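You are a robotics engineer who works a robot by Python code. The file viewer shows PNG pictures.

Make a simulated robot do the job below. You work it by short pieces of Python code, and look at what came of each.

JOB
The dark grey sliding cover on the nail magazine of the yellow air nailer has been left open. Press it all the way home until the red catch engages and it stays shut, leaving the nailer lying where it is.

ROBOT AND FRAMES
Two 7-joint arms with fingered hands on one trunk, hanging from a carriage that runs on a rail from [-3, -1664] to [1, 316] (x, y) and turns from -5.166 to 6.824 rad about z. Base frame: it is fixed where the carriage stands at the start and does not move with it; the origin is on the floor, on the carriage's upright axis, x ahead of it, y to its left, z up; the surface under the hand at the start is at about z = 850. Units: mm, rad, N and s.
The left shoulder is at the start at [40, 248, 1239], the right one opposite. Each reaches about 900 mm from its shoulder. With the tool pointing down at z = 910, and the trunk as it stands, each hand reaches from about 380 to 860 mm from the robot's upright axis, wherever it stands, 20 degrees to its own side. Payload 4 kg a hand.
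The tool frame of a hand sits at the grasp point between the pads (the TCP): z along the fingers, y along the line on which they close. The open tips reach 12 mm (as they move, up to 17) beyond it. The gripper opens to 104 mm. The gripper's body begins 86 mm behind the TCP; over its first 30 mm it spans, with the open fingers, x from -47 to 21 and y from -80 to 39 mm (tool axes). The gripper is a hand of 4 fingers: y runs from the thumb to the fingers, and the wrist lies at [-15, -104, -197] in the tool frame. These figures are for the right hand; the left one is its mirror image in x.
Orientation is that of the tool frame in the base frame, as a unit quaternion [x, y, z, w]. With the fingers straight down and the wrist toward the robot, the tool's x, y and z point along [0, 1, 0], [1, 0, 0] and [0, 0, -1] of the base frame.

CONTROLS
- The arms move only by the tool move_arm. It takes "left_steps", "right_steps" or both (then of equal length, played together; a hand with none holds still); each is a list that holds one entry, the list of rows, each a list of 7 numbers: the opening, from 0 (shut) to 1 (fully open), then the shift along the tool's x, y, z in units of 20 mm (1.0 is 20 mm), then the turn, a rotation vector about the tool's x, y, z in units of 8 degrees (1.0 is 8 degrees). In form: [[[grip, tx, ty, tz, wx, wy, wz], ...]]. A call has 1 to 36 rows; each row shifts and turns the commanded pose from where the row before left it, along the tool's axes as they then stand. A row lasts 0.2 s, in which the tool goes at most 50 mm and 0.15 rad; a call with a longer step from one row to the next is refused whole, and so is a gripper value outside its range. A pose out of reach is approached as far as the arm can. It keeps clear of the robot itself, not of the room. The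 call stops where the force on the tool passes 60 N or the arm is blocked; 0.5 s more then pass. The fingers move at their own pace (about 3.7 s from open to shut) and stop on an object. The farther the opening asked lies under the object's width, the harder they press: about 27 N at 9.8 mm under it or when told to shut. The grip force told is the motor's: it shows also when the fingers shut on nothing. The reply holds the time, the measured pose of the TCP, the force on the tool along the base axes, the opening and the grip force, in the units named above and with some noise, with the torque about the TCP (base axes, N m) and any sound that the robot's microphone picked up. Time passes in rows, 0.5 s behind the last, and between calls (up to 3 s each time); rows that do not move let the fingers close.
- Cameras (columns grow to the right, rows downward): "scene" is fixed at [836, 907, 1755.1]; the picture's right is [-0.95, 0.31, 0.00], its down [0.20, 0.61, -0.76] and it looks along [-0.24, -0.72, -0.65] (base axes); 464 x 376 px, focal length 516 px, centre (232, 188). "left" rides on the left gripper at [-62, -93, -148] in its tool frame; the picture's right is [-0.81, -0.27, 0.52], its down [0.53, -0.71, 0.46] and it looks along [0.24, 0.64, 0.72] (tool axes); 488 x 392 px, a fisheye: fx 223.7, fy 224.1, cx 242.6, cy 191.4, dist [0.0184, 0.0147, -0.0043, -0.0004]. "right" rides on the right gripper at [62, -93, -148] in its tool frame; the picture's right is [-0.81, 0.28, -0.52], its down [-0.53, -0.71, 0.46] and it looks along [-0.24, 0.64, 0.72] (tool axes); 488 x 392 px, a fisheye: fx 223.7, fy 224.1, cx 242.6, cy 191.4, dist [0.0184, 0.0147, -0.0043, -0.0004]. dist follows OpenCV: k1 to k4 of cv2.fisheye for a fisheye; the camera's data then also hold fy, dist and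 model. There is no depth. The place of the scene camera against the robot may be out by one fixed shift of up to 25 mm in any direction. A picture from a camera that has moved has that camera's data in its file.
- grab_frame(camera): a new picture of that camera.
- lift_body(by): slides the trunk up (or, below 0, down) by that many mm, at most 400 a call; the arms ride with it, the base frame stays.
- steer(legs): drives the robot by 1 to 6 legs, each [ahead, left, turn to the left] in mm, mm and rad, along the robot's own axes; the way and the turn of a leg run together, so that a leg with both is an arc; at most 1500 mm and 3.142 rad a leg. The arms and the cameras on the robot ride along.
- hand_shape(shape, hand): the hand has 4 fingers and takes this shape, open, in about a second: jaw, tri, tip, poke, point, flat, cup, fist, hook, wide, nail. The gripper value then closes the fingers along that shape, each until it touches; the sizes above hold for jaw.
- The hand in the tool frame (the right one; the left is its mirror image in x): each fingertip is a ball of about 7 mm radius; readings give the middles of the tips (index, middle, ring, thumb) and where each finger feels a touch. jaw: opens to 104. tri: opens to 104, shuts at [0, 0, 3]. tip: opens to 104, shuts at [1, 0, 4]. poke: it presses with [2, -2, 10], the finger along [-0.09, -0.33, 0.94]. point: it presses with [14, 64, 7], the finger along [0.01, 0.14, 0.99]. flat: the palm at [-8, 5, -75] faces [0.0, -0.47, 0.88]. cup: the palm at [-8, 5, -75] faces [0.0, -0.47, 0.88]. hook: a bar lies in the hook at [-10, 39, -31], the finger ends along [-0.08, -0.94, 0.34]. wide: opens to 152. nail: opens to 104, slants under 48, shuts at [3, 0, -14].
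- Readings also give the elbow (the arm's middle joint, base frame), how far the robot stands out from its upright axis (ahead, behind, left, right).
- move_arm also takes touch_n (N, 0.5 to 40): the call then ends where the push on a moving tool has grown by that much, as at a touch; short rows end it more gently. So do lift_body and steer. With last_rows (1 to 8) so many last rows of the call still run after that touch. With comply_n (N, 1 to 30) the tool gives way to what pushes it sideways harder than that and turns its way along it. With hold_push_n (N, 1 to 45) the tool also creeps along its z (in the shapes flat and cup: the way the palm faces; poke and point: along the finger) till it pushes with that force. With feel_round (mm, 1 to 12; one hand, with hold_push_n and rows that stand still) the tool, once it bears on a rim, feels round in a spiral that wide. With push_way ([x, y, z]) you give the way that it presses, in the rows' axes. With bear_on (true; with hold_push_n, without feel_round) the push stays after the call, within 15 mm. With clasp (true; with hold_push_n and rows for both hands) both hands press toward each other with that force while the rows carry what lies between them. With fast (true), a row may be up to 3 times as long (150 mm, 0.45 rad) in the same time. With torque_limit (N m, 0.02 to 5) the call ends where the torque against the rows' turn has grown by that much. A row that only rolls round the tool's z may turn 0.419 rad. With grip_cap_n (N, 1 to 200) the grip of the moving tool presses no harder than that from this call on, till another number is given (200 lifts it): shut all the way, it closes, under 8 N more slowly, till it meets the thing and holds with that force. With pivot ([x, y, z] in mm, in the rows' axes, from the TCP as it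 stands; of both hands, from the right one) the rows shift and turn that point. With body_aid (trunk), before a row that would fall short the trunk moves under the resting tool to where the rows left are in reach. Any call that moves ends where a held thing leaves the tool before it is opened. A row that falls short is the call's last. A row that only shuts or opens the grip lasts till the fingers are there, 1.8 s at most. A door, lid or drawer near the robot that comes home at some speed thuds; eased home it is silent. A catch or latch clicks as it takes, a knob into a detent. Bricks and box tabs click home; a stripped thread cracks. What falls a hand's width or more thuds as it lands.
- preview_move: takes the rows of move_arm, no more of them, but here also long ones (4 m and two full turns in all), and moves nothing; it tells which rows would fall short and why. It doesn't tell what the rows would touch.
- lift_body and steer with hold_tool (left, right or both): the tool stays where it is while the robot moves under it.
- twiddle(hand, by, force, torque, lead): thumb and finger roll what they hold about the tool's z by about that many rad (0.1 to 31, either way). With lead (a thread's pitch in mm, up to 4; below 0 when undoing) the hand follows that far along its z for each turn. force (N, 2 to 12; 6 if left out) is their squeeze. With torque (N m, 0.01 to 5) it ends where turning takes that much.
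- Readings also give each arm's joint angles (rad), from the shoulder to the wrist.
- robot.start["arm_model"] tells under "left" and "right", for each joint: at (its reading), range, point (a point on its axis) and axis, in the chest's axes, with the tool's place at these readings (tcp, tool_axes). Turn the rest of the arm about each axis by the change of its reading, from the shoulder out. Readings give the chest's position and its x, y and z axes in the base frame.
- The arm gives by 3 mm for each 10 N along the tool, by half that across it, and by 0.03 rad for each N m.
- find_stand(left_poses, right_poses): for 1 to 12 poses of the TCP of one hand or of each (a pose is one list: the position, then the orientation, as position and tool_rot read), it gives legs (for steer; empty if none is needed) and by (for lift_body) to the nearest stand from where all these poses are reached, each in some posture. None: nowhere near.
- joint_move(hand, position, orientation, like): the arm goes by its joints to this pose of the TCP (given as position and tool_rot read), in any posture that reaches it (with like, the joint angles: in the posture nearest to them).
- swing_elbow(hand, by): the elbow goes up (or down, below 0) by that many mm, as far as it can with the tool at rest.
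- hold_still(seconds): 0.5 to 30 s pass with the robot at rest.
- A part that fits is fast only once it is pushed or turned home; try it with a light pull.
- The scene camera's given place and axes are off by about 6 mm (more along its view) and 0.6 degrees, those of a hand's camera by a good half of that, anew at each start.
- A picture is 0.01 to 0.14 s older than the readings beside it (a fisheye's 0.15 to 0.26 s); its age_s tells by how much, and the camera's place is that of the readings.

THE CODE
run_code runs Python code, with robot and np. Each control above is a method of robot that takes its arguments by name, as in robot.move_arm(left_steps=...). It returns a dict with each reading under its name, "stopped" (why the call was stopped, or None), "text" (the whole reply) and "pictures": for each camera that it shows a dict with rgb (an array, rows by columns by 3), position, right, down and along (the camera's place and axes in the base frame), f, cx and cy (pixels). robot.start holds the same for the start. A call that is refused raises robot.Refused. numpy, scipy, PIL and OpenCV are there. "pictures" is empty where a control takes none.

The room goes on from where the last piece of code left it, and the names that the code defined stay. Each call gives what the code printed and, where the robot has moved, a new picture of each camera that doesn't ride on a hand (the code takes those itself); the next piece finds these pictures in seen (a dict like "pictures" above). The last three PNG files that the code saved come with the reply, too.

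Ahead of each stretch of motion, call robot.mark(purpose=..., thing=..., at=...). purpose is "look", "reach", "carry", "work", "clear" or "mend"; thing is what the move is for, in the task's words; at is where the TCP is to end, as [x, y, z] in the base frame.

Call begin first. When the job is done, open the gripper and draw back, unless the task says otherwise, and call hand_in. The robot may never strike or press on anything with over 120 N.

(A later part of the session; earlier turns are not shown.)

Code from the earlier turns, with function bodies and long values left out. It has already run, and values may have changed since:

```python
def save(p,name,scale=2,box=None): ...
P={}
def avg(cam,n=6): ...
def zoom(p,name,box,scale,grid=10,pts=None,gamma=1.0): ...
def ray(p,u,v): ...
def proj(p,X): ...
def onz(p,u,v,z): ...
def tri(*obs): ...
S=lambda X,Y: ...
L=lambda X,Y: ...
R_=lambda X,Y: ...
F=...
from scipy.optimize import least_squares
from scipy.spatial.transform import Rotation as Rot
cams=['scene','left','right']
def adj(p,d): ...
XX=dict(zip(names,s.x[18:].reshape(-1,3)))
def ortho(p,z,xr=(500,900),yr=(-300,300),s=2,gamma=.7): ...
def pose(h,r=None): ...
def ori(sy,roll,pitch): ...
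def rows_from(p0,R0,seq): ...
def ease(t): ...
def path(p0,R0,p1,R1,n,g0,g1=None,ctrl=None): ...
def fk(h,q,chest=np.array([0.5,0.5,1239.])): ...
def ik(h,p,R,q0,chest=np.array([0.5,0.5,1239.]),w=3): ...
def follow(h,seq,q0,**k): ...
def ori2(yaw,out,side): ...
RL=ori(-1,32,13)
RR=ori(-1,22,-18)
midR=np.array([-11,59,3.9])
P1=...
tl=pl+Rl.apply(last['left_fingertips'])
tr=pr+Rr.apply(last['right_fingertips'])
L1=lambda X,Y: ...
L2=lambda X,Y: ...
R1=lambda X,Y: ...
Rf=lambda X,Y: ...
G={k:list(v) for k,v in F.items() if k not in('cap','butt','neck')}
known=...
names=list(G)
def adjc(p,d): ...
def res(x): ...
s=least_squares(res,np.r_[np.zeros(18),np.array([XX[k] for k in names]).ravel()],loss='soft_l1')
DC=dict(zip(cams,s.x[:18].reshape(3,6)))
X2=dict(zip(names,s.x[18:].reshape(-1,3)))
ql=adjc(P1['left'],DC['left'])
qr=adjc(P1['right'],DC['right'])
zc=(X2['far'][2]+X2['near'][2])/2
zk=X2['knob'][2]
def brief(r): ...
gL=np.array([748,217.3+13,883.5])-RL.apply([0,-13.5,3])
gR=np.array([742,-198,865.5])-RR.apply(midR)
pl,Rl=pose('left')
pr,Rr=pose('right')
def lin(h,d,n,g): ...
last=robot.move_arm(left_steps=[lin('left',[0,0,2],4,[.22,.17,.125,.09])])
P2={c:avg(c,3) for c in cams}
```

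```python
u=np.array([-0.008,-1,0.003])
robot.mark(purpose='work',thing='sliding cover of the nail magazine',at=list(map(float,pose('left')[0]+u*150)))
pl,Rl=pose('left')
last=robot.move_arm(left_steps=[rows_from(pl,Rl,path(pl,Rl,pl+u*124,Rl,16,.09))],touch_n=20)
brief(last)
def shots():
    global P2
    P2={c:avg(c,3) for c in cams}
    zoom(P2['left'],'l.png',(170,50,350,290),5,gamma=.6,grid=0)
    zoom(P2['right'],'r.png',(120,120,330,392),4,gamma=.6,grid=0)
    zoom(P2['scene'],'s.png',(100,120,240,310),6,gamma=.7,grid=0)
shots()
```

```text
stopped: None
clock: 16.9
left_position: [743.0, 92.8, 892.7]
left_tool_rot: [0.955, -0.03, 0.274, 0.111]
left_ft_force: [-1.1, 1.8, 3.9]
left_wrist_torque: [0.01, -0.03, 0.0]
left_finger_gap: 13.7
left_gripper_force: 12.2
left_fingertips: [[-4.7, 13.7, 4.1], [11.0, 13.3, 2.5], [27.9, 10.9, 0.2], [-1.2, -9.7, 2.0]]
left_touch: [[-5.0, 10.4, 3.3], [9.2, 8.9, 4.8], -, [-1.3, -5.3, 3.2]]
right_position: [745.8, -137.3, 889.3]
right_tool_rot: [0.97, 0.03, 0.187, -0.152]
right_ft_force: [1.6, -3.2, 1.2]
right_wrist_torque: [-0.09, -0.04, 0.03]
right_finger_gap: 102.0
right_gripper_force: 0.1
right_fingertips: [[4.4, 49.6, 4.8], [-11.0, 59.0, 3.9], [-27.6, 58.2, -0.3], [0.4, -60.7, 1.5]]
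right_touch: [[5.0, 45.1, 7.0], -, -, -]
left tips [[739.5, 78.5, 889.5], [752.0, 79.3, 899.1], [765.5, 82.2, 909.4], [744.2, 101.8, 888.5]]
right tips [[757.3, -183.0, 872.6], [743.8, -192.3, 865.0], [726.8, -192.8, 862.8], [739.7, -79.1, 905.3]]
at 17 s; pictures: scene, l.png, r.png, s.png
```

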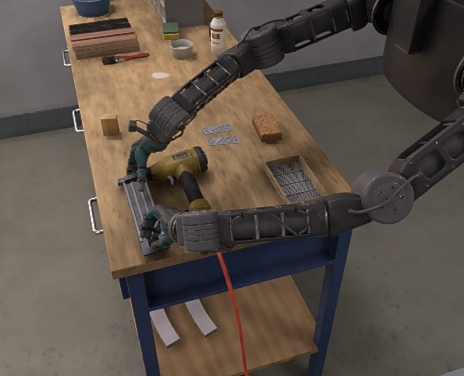

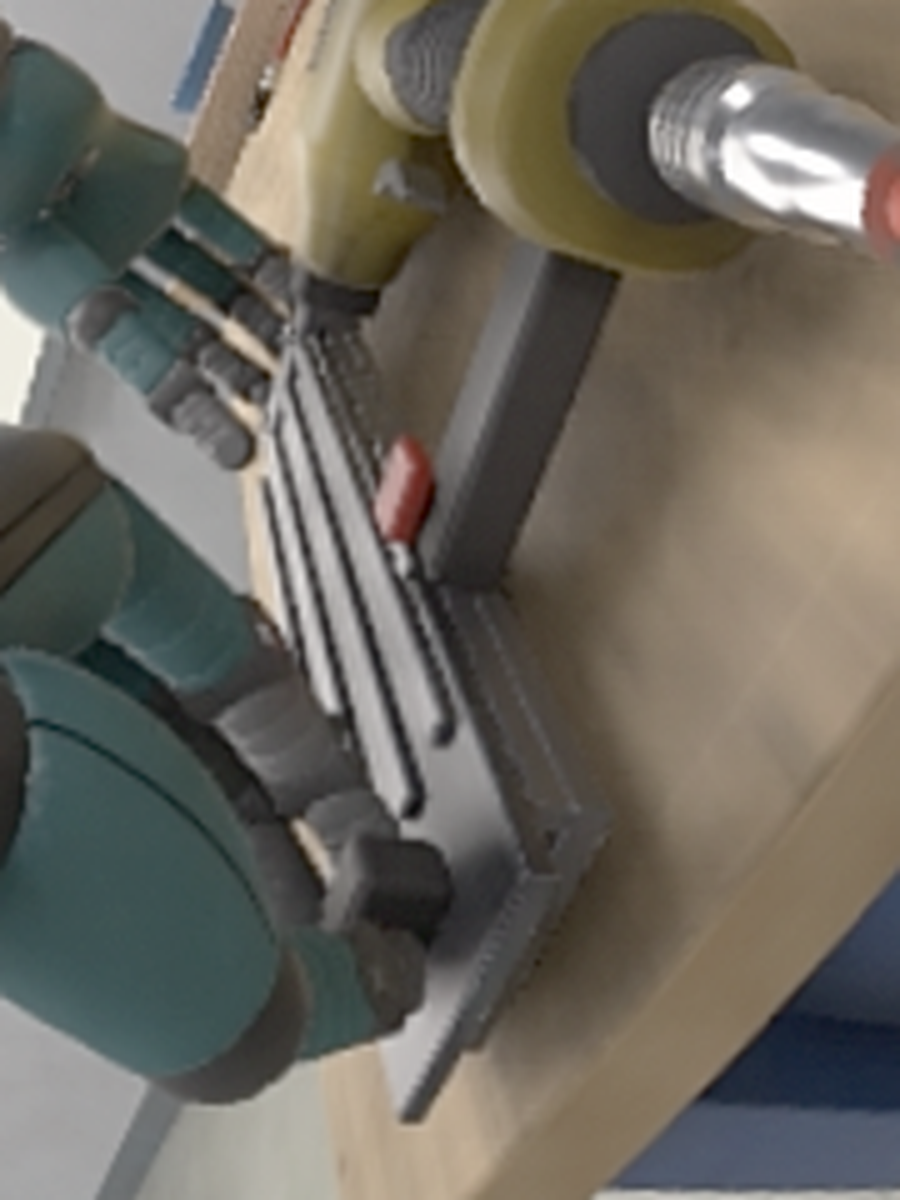

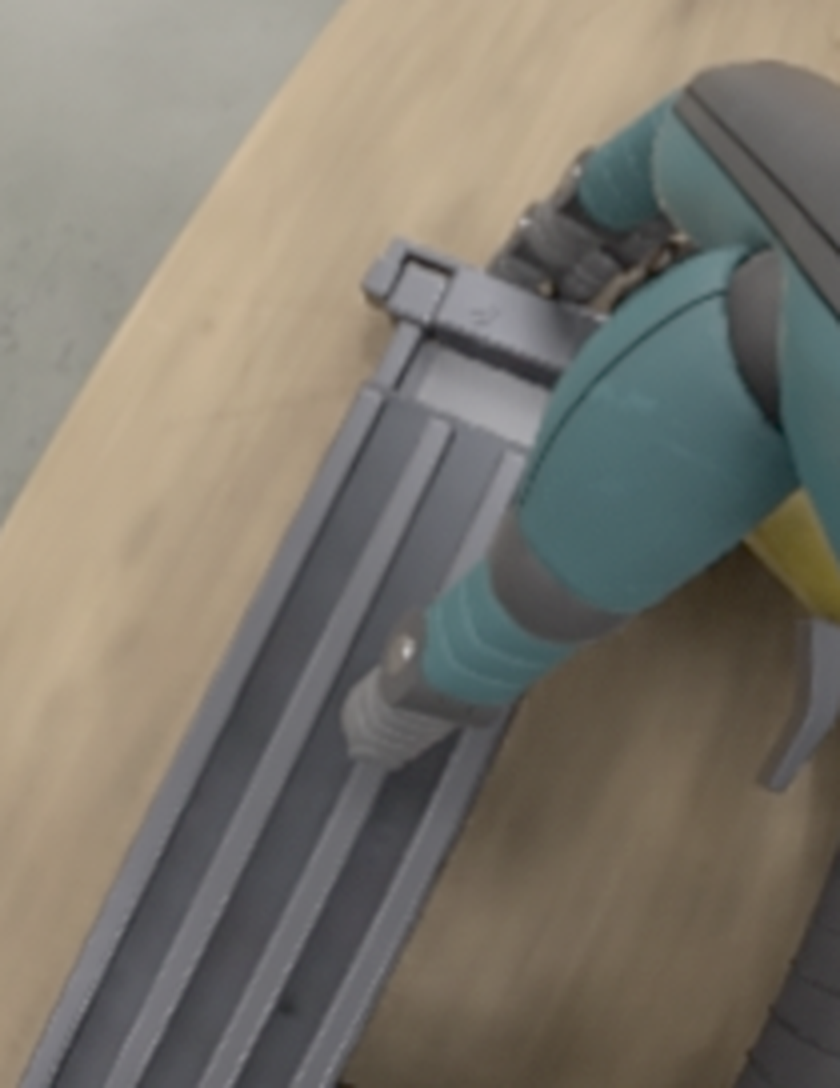

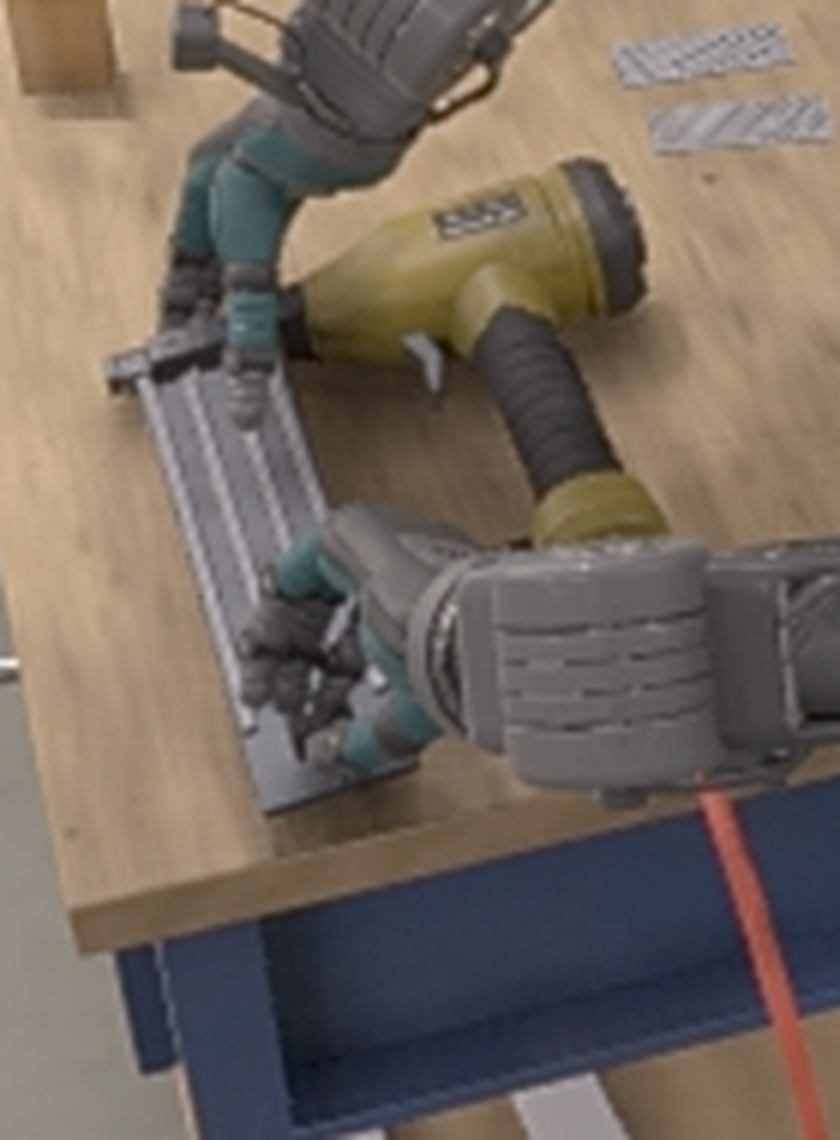

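```python
robot.mark(purpose='work',thing='sliding cover, pressed home until the red catch engages',at=list(map(float,pose('left')[0]+u*30)))
last=robot.move_arm(left_steps=[lin('left',[0,-30,-.5],14,.09)],touch_n=28)
brief(last); shots()
```

```text
stopped: None
clock: 20.4
left_position: [746.2, 68.9, 891.7]
left_tool_rot: [0.955, -0.028, 0.276, 0.107]
left_ft_force: [0.7, 10.2, 7.3]
left_wrist_torque: [0.09, -0.02, 0.11]
left_finger_gap: 12.9
left_gripper_force: 11.4
left_fingertips: [[-4.5, 11.8, 2.7], [10.3, 11.6, 3.1], [27.9, 10.9, 0.2], [0.6, -13.0, 2.2]]
left_touch: [[-6.2, 9.7, 2.8], [9.2, 6.2, 5.1], -, [-0.2, -8.0, 2.7]]
right_position: [744.9, -137.7, 888.8]
right_tool_rot: [0.971, 0.028, 0.187, -0.149]
right_ft_force: [-0.8, -6.2, 0.3]
right_wrist_torque: [-0.11, 0.0, -0.15]
right_finger_gap: 101.6
right_gripper_force: 0.1
right_fingertips: [[5.9, 53.1, 4.7], [-11.0, 59.0, 3.9], [-27.6, 58.2, -0.3], [0.4, -60.7, 1.5]]
right_touch: [[6.2, 49.7, 5.0], -, -, -]
heard: click
left tips [[742.5, 56.8, 889.3], [755.2, 57.0, 896.8], [768.7, 58.4, 908.5], [749.3, 81.1, 887.8]]
right tips [[757.9, -187.0, 872.0], [742.6, -192.8, 864.8], [725.6, -193.3, 862.6], [739.1, -79.3, 904.5]]
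at 20 s; pictures: scene, l.png, r.png, s.png
```

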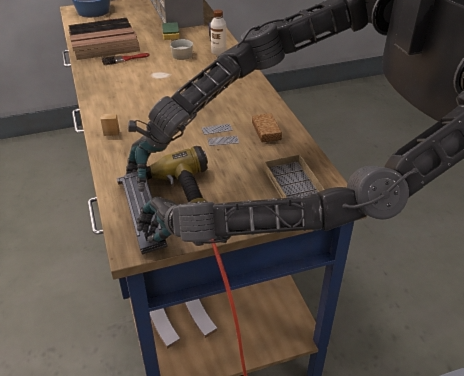

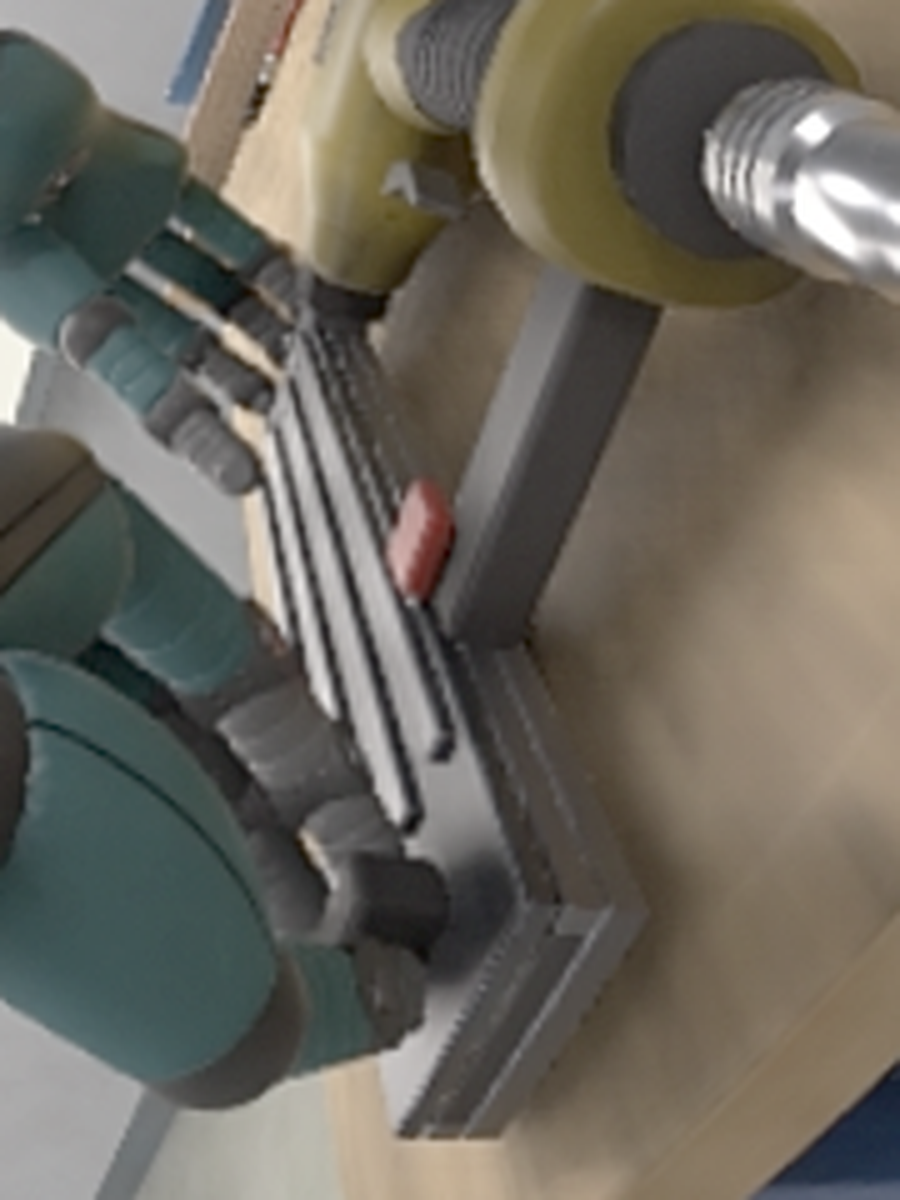

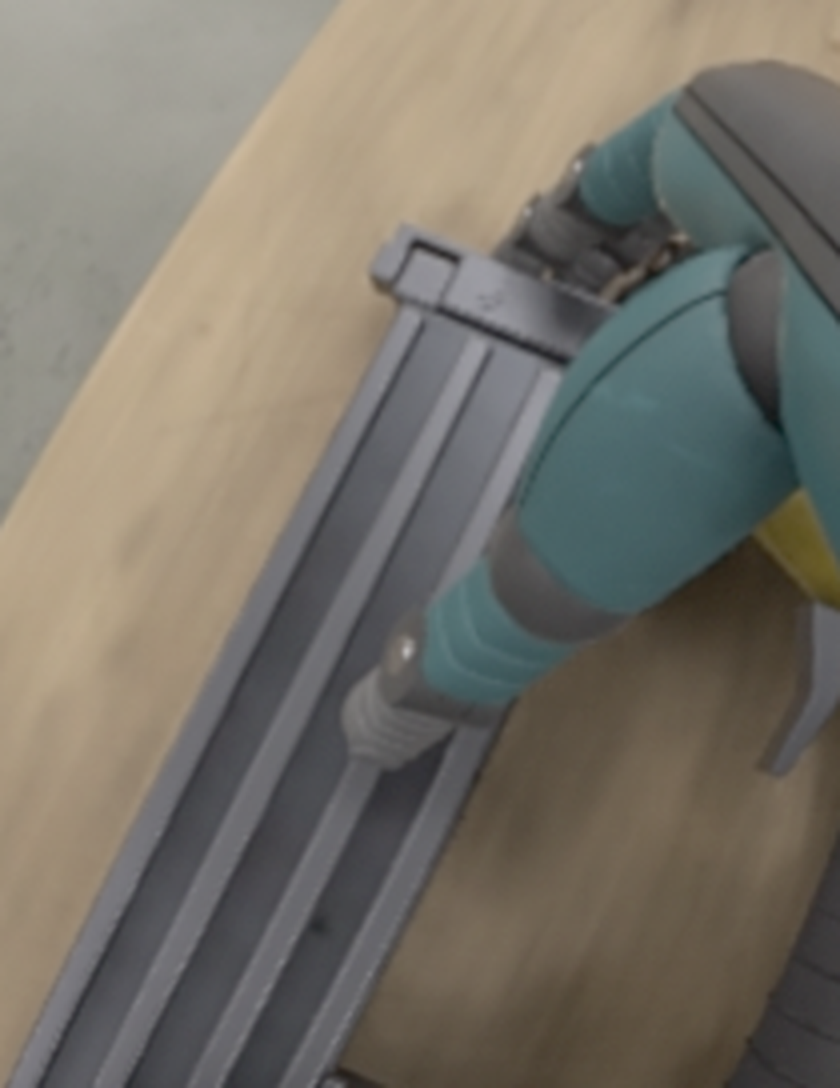

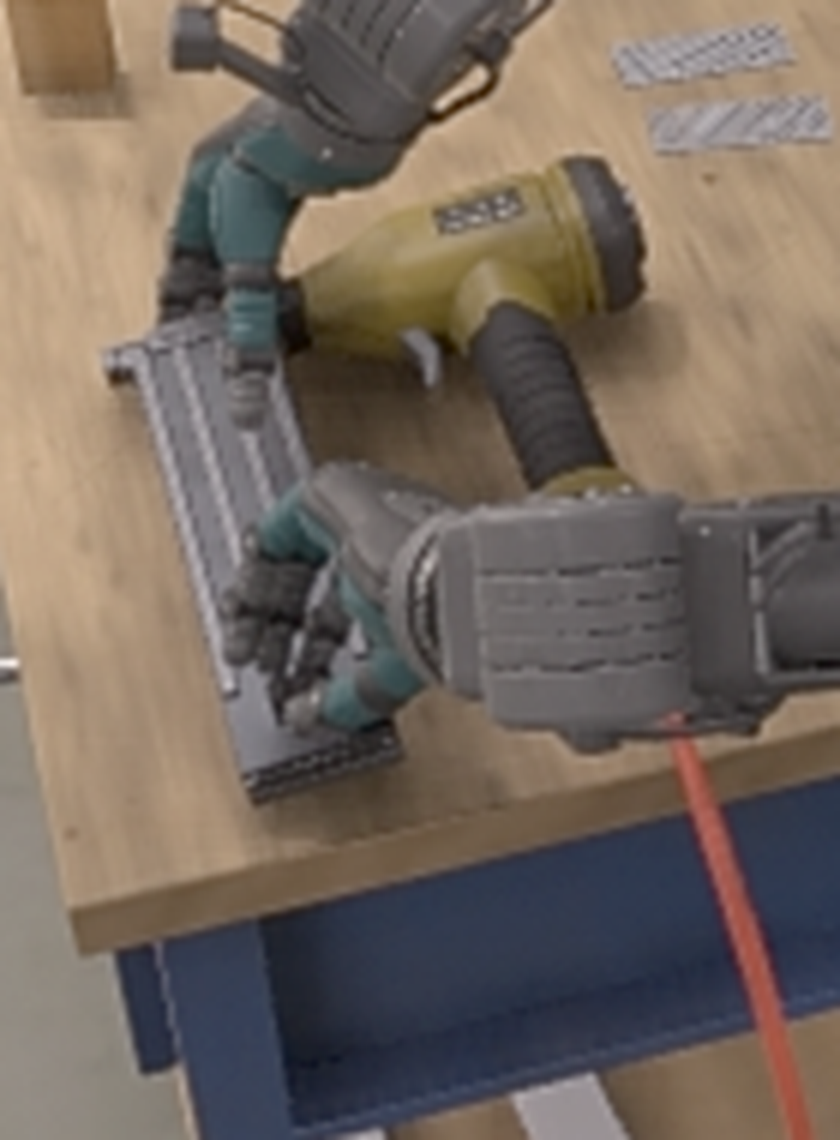

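```python
robot.mark(purpose='work',thing='sliding cover, light pull to check that the red catch holds',at=list(map(float,pose('left')[0]+[0,7,0])))
zl=[[.09,0,0,0,0,0,0]]*2; zr=[[1,0,0,0,0,0,0]]*2
last=robot.move_arm(left_steps=[lin('left',[0,12,1],6,.09)+zl],right_steps=[lin('right',[0,-12,1],6,1)+zr])
brief(last); shots()
```

```text
stopped: None
clock: 22.6
left_position: [745.3, 74.5, 891.1]
left_tool_rot: [0.955, -0.031, 0.275, 0.111]
left_ft_force: [0.1, -1.6, 2.8]
left_mean force: [-0.11, -1.21, 2.37]
left_wrist_torque: [0.0, -0.04, -0.01]
left_finger_gap: 14.4
left_gripper_force: 13.6
left_fingertips: [[-5.3, 15.0, 4.5], [11.1, 13.8, 4.2], [27.9, 10.9, 0.2], [-0.9, -8.7, 1.1]]
left_touch: [[-6.1, 10.7, 2.7], [9.4, 10.3, 5.2], -, [-0.9, -4.5, 2.2]]
right_position: [745.4, -146.8, 890.9]
right_tool_rot: [0.97, 0.031, 0.187, -0.153]
right_ft_force: [0.5, 0.6, -0.3]
right_mean force: [0.12, -0.45, -0.17]
right_wrist_torque: [0.02, 0.0, 0.0]
right_finger_gap: 102.1
right_gripper_force: 0.1
right_fingertips: [[5.3, 55.2, 3.7], [-11.0, 59.0, 3.9], [-27.6, 58.2, -0.3], [0.7, -59.1, 1.6]]
left tips [[741.3, 58.9, 887.5], [755.2, 60.1, 896.2], [767.7, 63.9, 907.9], [746.2, 82.7, 888.0]]
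right tips [[758.1, -198.2, 873.9], [743.5, -201.8, 866.5], [726.5, -202.3, 864.3], [739.7, -90.1, 906.6]]
at 23 s; pictures: scene, l.png, r.png, s.png
```

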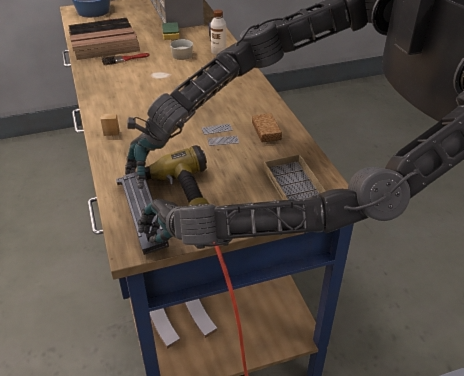

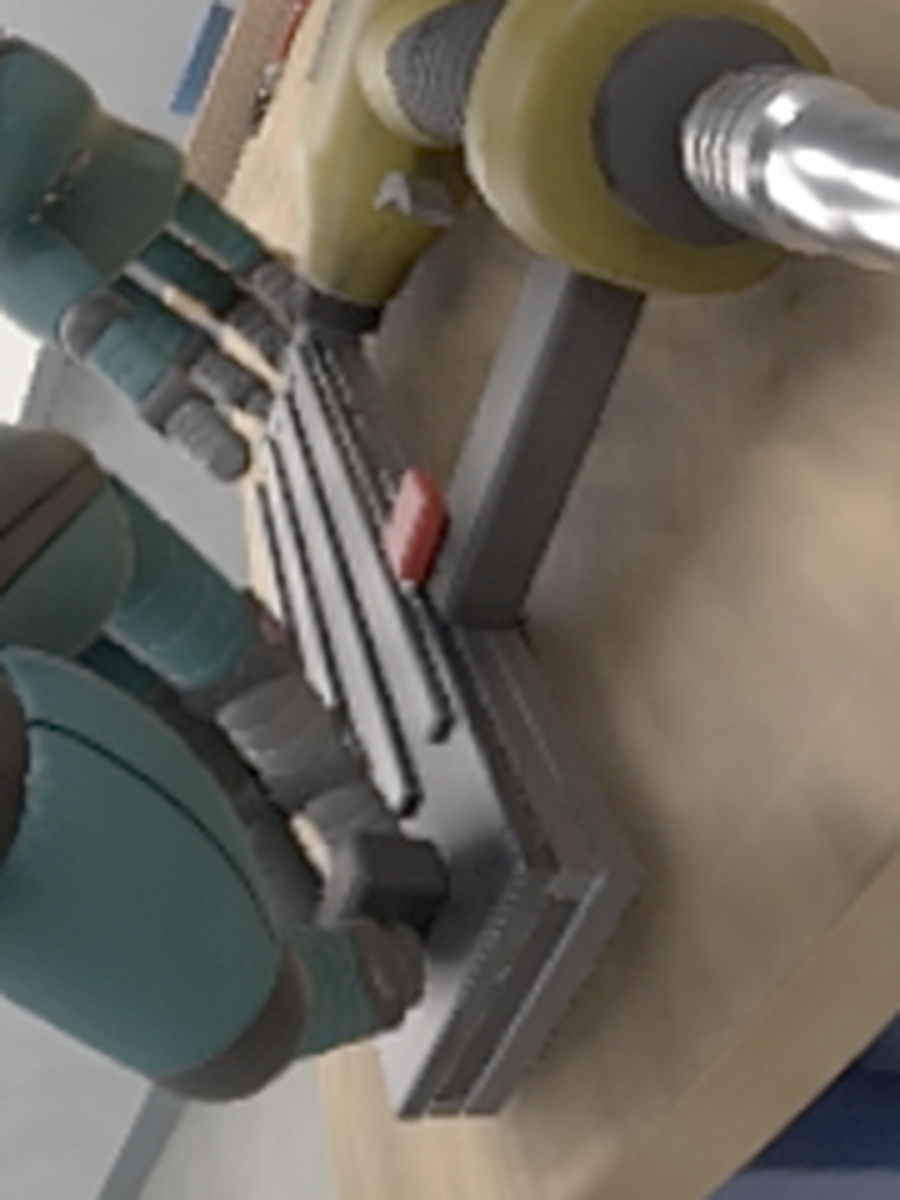

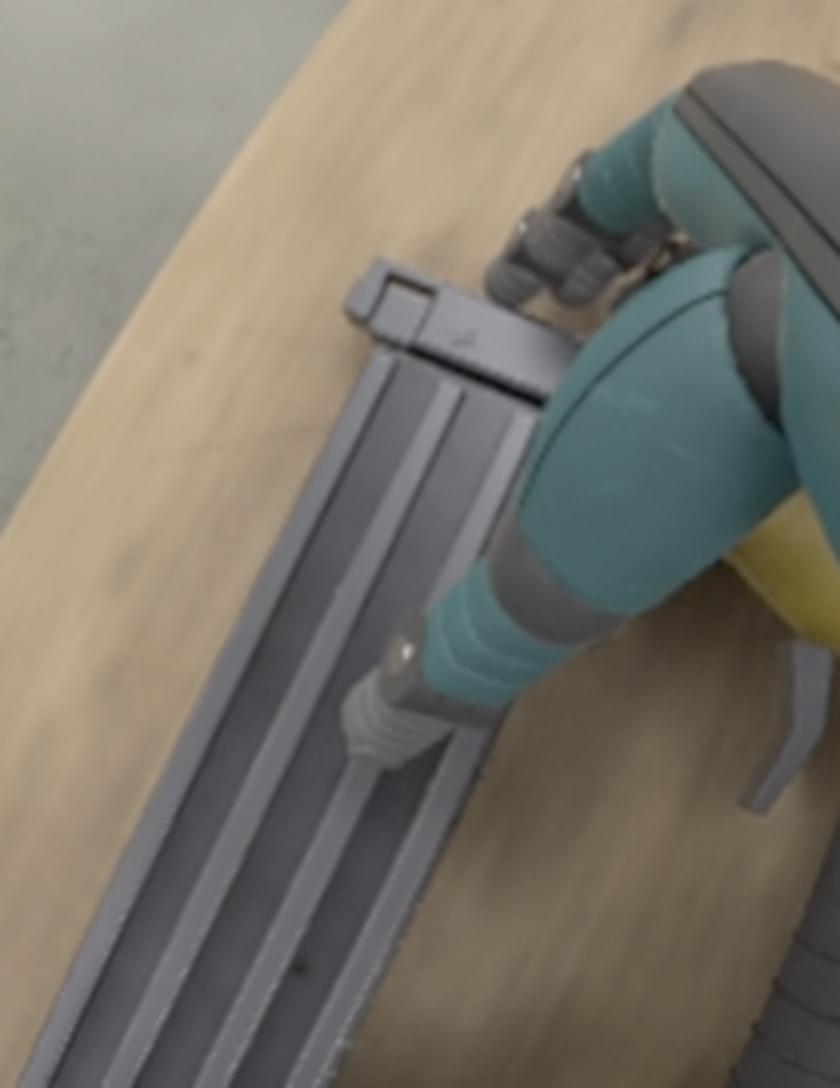

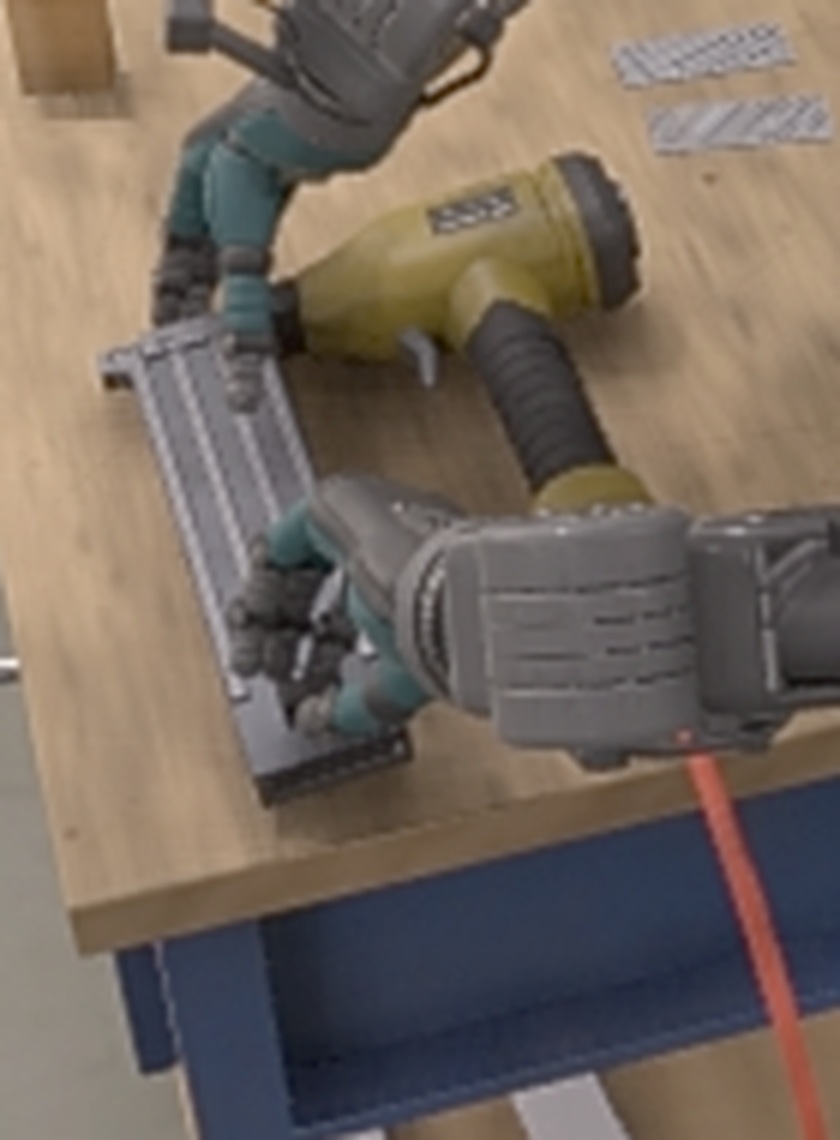

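```python
last=robot.move_arm(left_steps=[lin('left',[0,3.5,0],3,.09)+zl],touch_n=5)
brief(last); shots()
```

```text
stopped: None
clock: 23.7
left_position: [744.4, 75.9, 891.7]
left_tool_rot: [0.955, -0.031, 0.274, 0.112]
left_ft_force: [-1.0, -3.9, 2.1]
left_mean force: [0.26, -4.17, 2.38]
left_wrist_torque: [-0.04, -0.05, -0.04]
left_finger_gap: 14.1
left_gripper_force: 13.3
left_fingertips: [[-4.4, 15.8, 4.4], [11.1, 13.8, 4.2], [27.9, 10.9, 0.2], [-0.7, -8.1, 1.3]]
left_touch: [[-4.8, 11.2, 3.0], [9.1, 10.5, 5.6], -, [-0.6, -2.9, 3.7]]
right_position: [744.1, -148.5, 891.1]
right_tool_rot: [0.97, 0.03, 0.187, -0.153]
right_ft_force: [0.6, -0.4, 0.3]
right_mean force: [0.07, -0.02, 0.2]
right_wrist_torque: [0.01, 0.0, -0.01]
right_finger_gap: 103.6
right_gripper_force: 0.1
right_fingertips: [[6.6, 57.3, 2.7], [-11.0, 59.0, 3.9], [-27.6, 58.2, -0.3], [-0.5, -60.2, 2.7]]
left tips [[741.0, 59.5, 888.8], [754.3, 61.5, 896.8], [766.8, 65.3, 908.5], [745.5, 83.5, 888.7]]
right tips [[757.8, -202.2, 874.8], [742.1, -203.4, 866.7], [725.1, -204.0, 864.5], [737.6, -90.4, 905.7]]
at 24 s; pictures: scene, l.png, r.png, s.png
```

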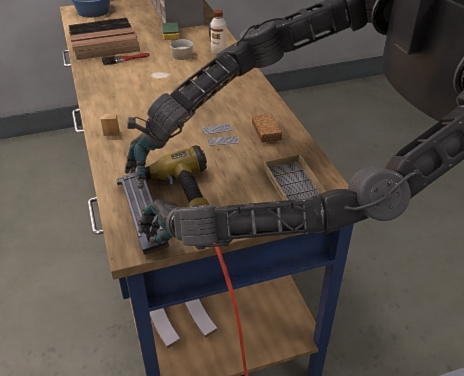

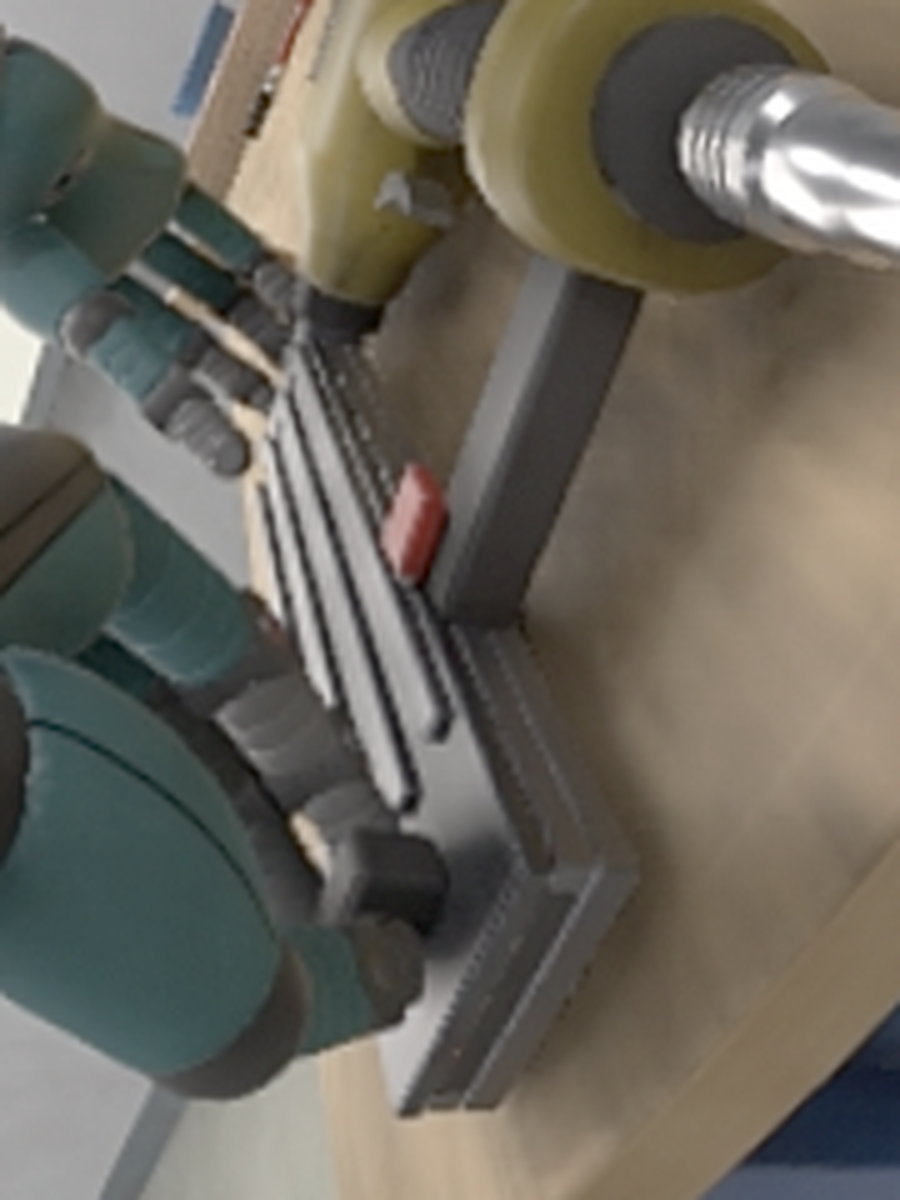

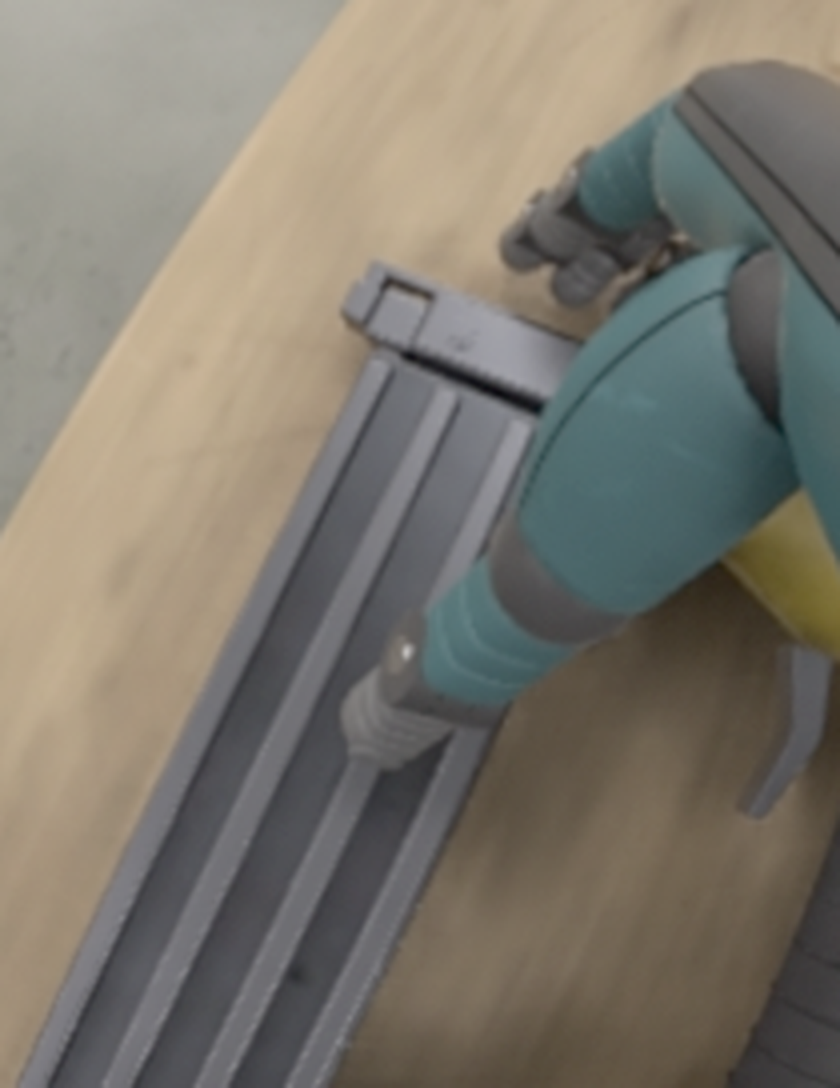

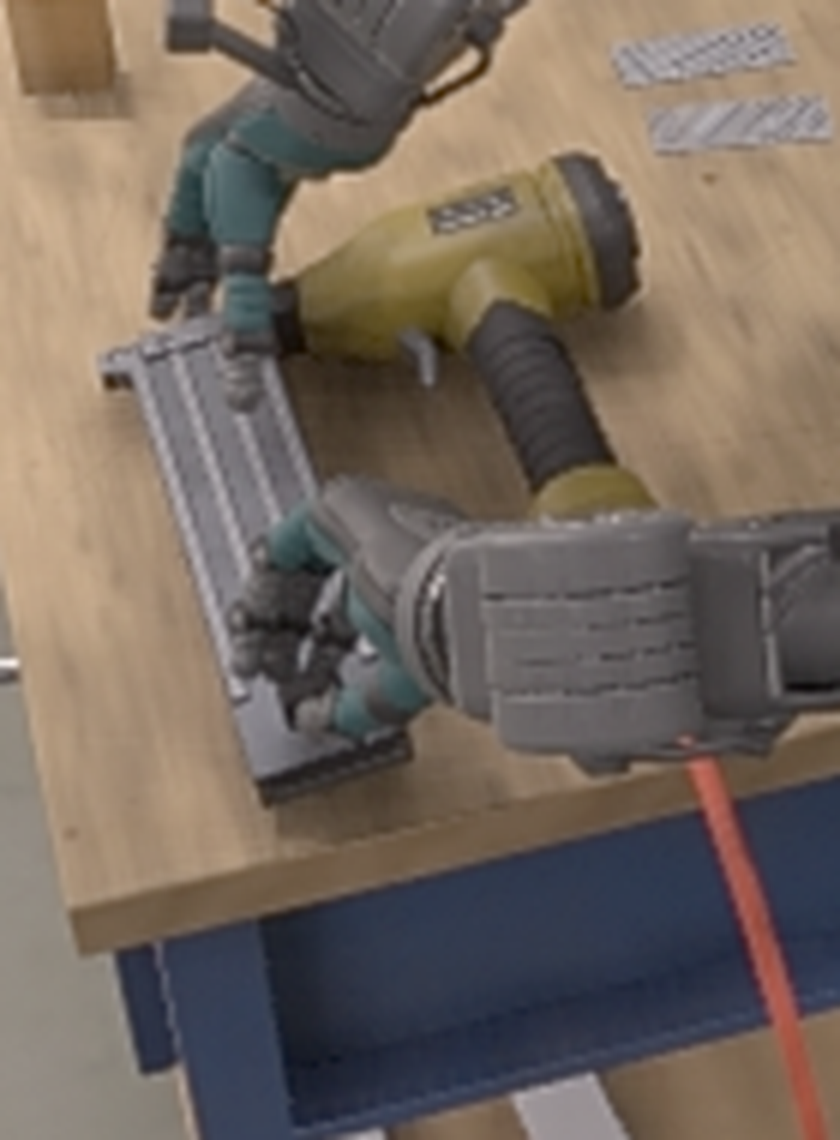

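```python
pl,Rl=pose('left'); pr,Rr=pose('right')
eL=np.array([660,150,1060.]); eR=np.array([680,-175,1060.])
robot.mark(purpose='clear',thing='air nailer with its cover shut',at=list(map(float,eL)))
a=pl+[0,-3,2]
sL=[(g,pl+(a-pl)*t,Rl) for g,t in zip([.17,.23,.29,.35],[.4,.7,.9,1])]+path(a,Rl,eL,Rl,13,.4,1,ctrl=a+[-5,0,90])
sR=path(pr,Rr,eR,Rr,17,1,ctrl=pr+[0,-15,90])
last=robot.move_arm(left_steps=[rows_from(pl,Rl,sL)],right_steps=[rows_from(pr,Rr,sR)])
brief(last)
P3={c:avg(c,4) for c in cams}
zoom(P3['scene'],'s.png',(90,120,240,310),6,gamma=.7,grid=0)
ortho(adjc(P3['left'],DC['left']),882).save('o1.png'); ortho(adjc(P3['scene'],DC['scene']),882).save('o2.png')
```

```text
stopped: None
clock: 27.6
left_position: [659.1, 150.2, 1059.2]
left_tool_rot: [0.955, -0.03, 0.274, 0.109]
left_ft_force: [0.3, 0.3, -0.4]
left_wrist_torque: [0.02, -0.01, 0.02]
left_finger_gap: 98.3
left_gripper_force: 0.0
left_fingertips: [[-7.3, 57.6, 2.4], [11.2, 59.1, 4.0], [28.2, 59.9, -0.4], [-1.1, -59.1, 1.2]]
right_position: [681.5, -174.1, 1060.2]
right_tool_rot: [0.97, 0.03, 0.187, -0.153]
right_ft_force: [-0.2, -0.6, 0.6]
right_wrist_torque: [0.02, 0.04, 0.01]
right_finger_gap: 103.6
right_gripper_force: 0.1
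right_fingertips: [[6.6, 57.3, 2.7], [-11.0, 59.0, 3.9], [-27.6, 58.2, -0.3], [-0.5, -60.2, 2.7]]
left tips [[647.4, 93.5, 1064.4], [663.7, 91.7, 1073.2], [675.8, 92.0, 1086.0], [665.7, 207.5, 1046.3]]
right tips [[695.2, -227.8, 1043.9], [679.5, -229.0, 1035.8], [662.5, -229.6, 1033.6], [675.0, -116.0, 1074.8]]
at 28 s; pictures: scene, s.png, o1.png, o2.png
```

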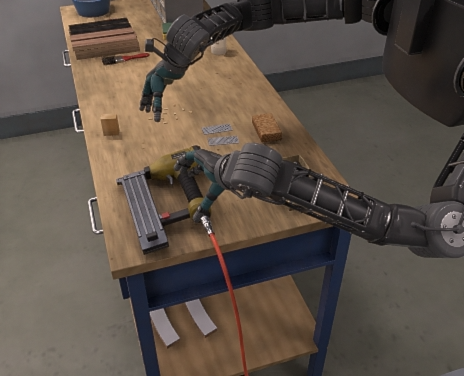

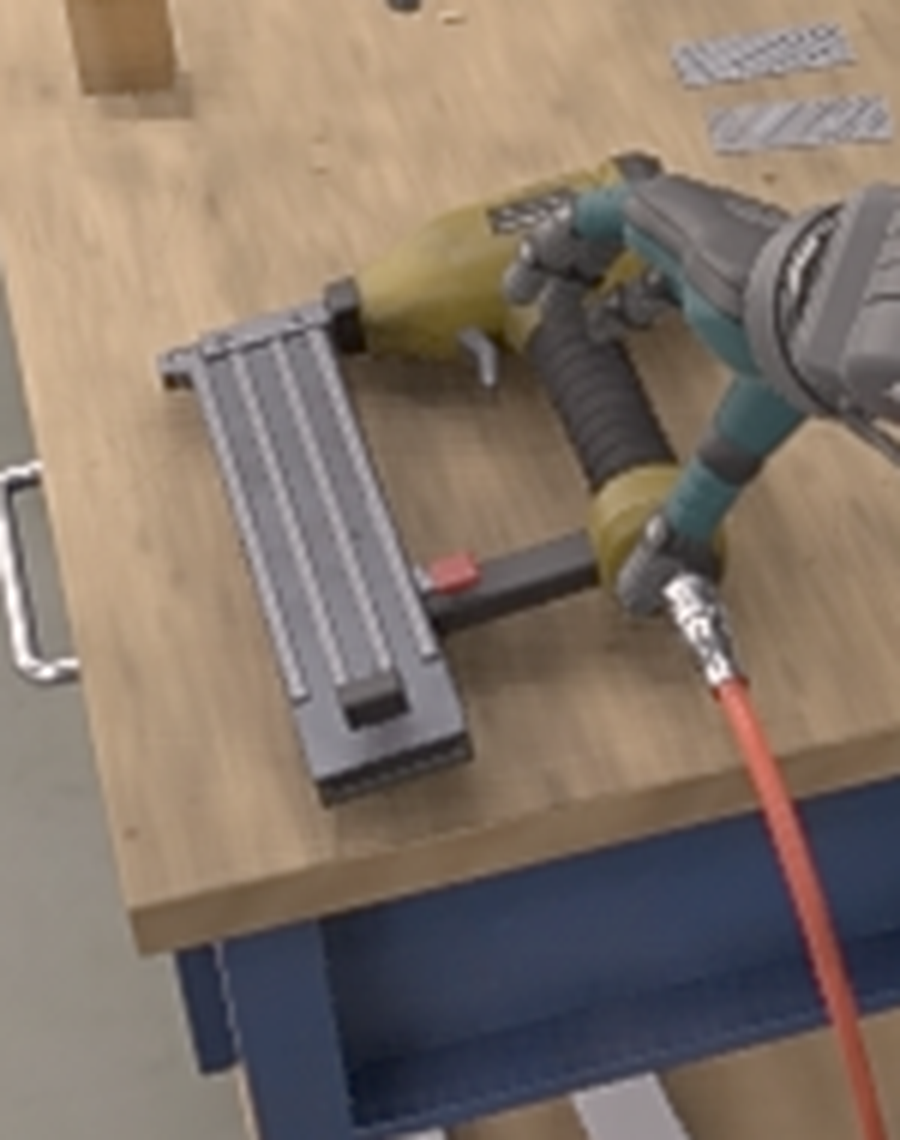

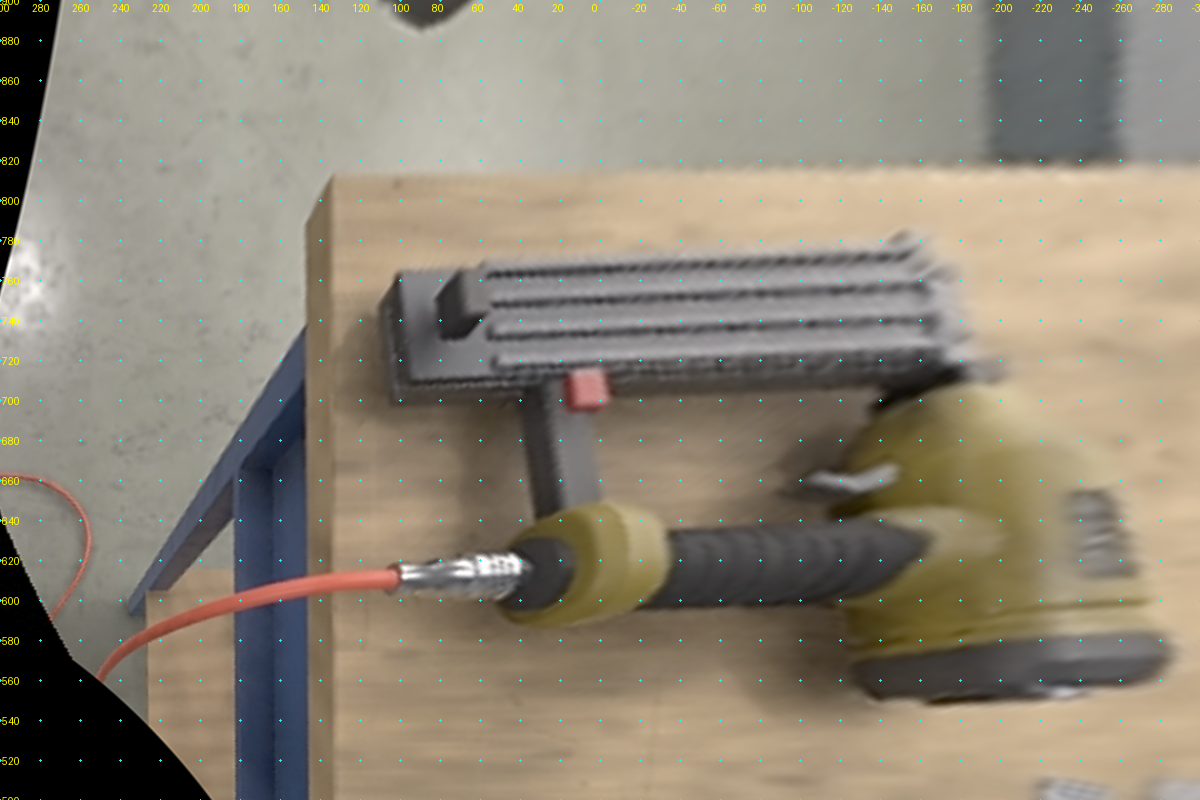

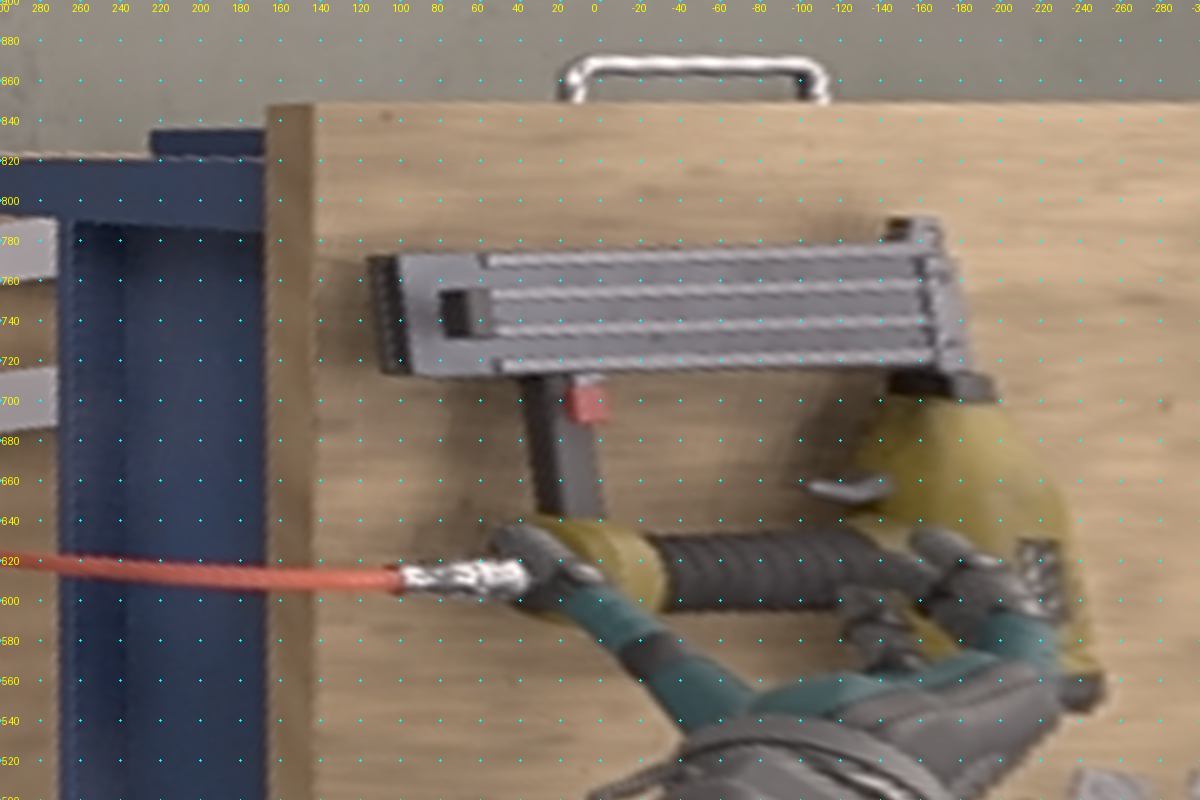

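Request:
hand_in()

```text
Handed in.
```

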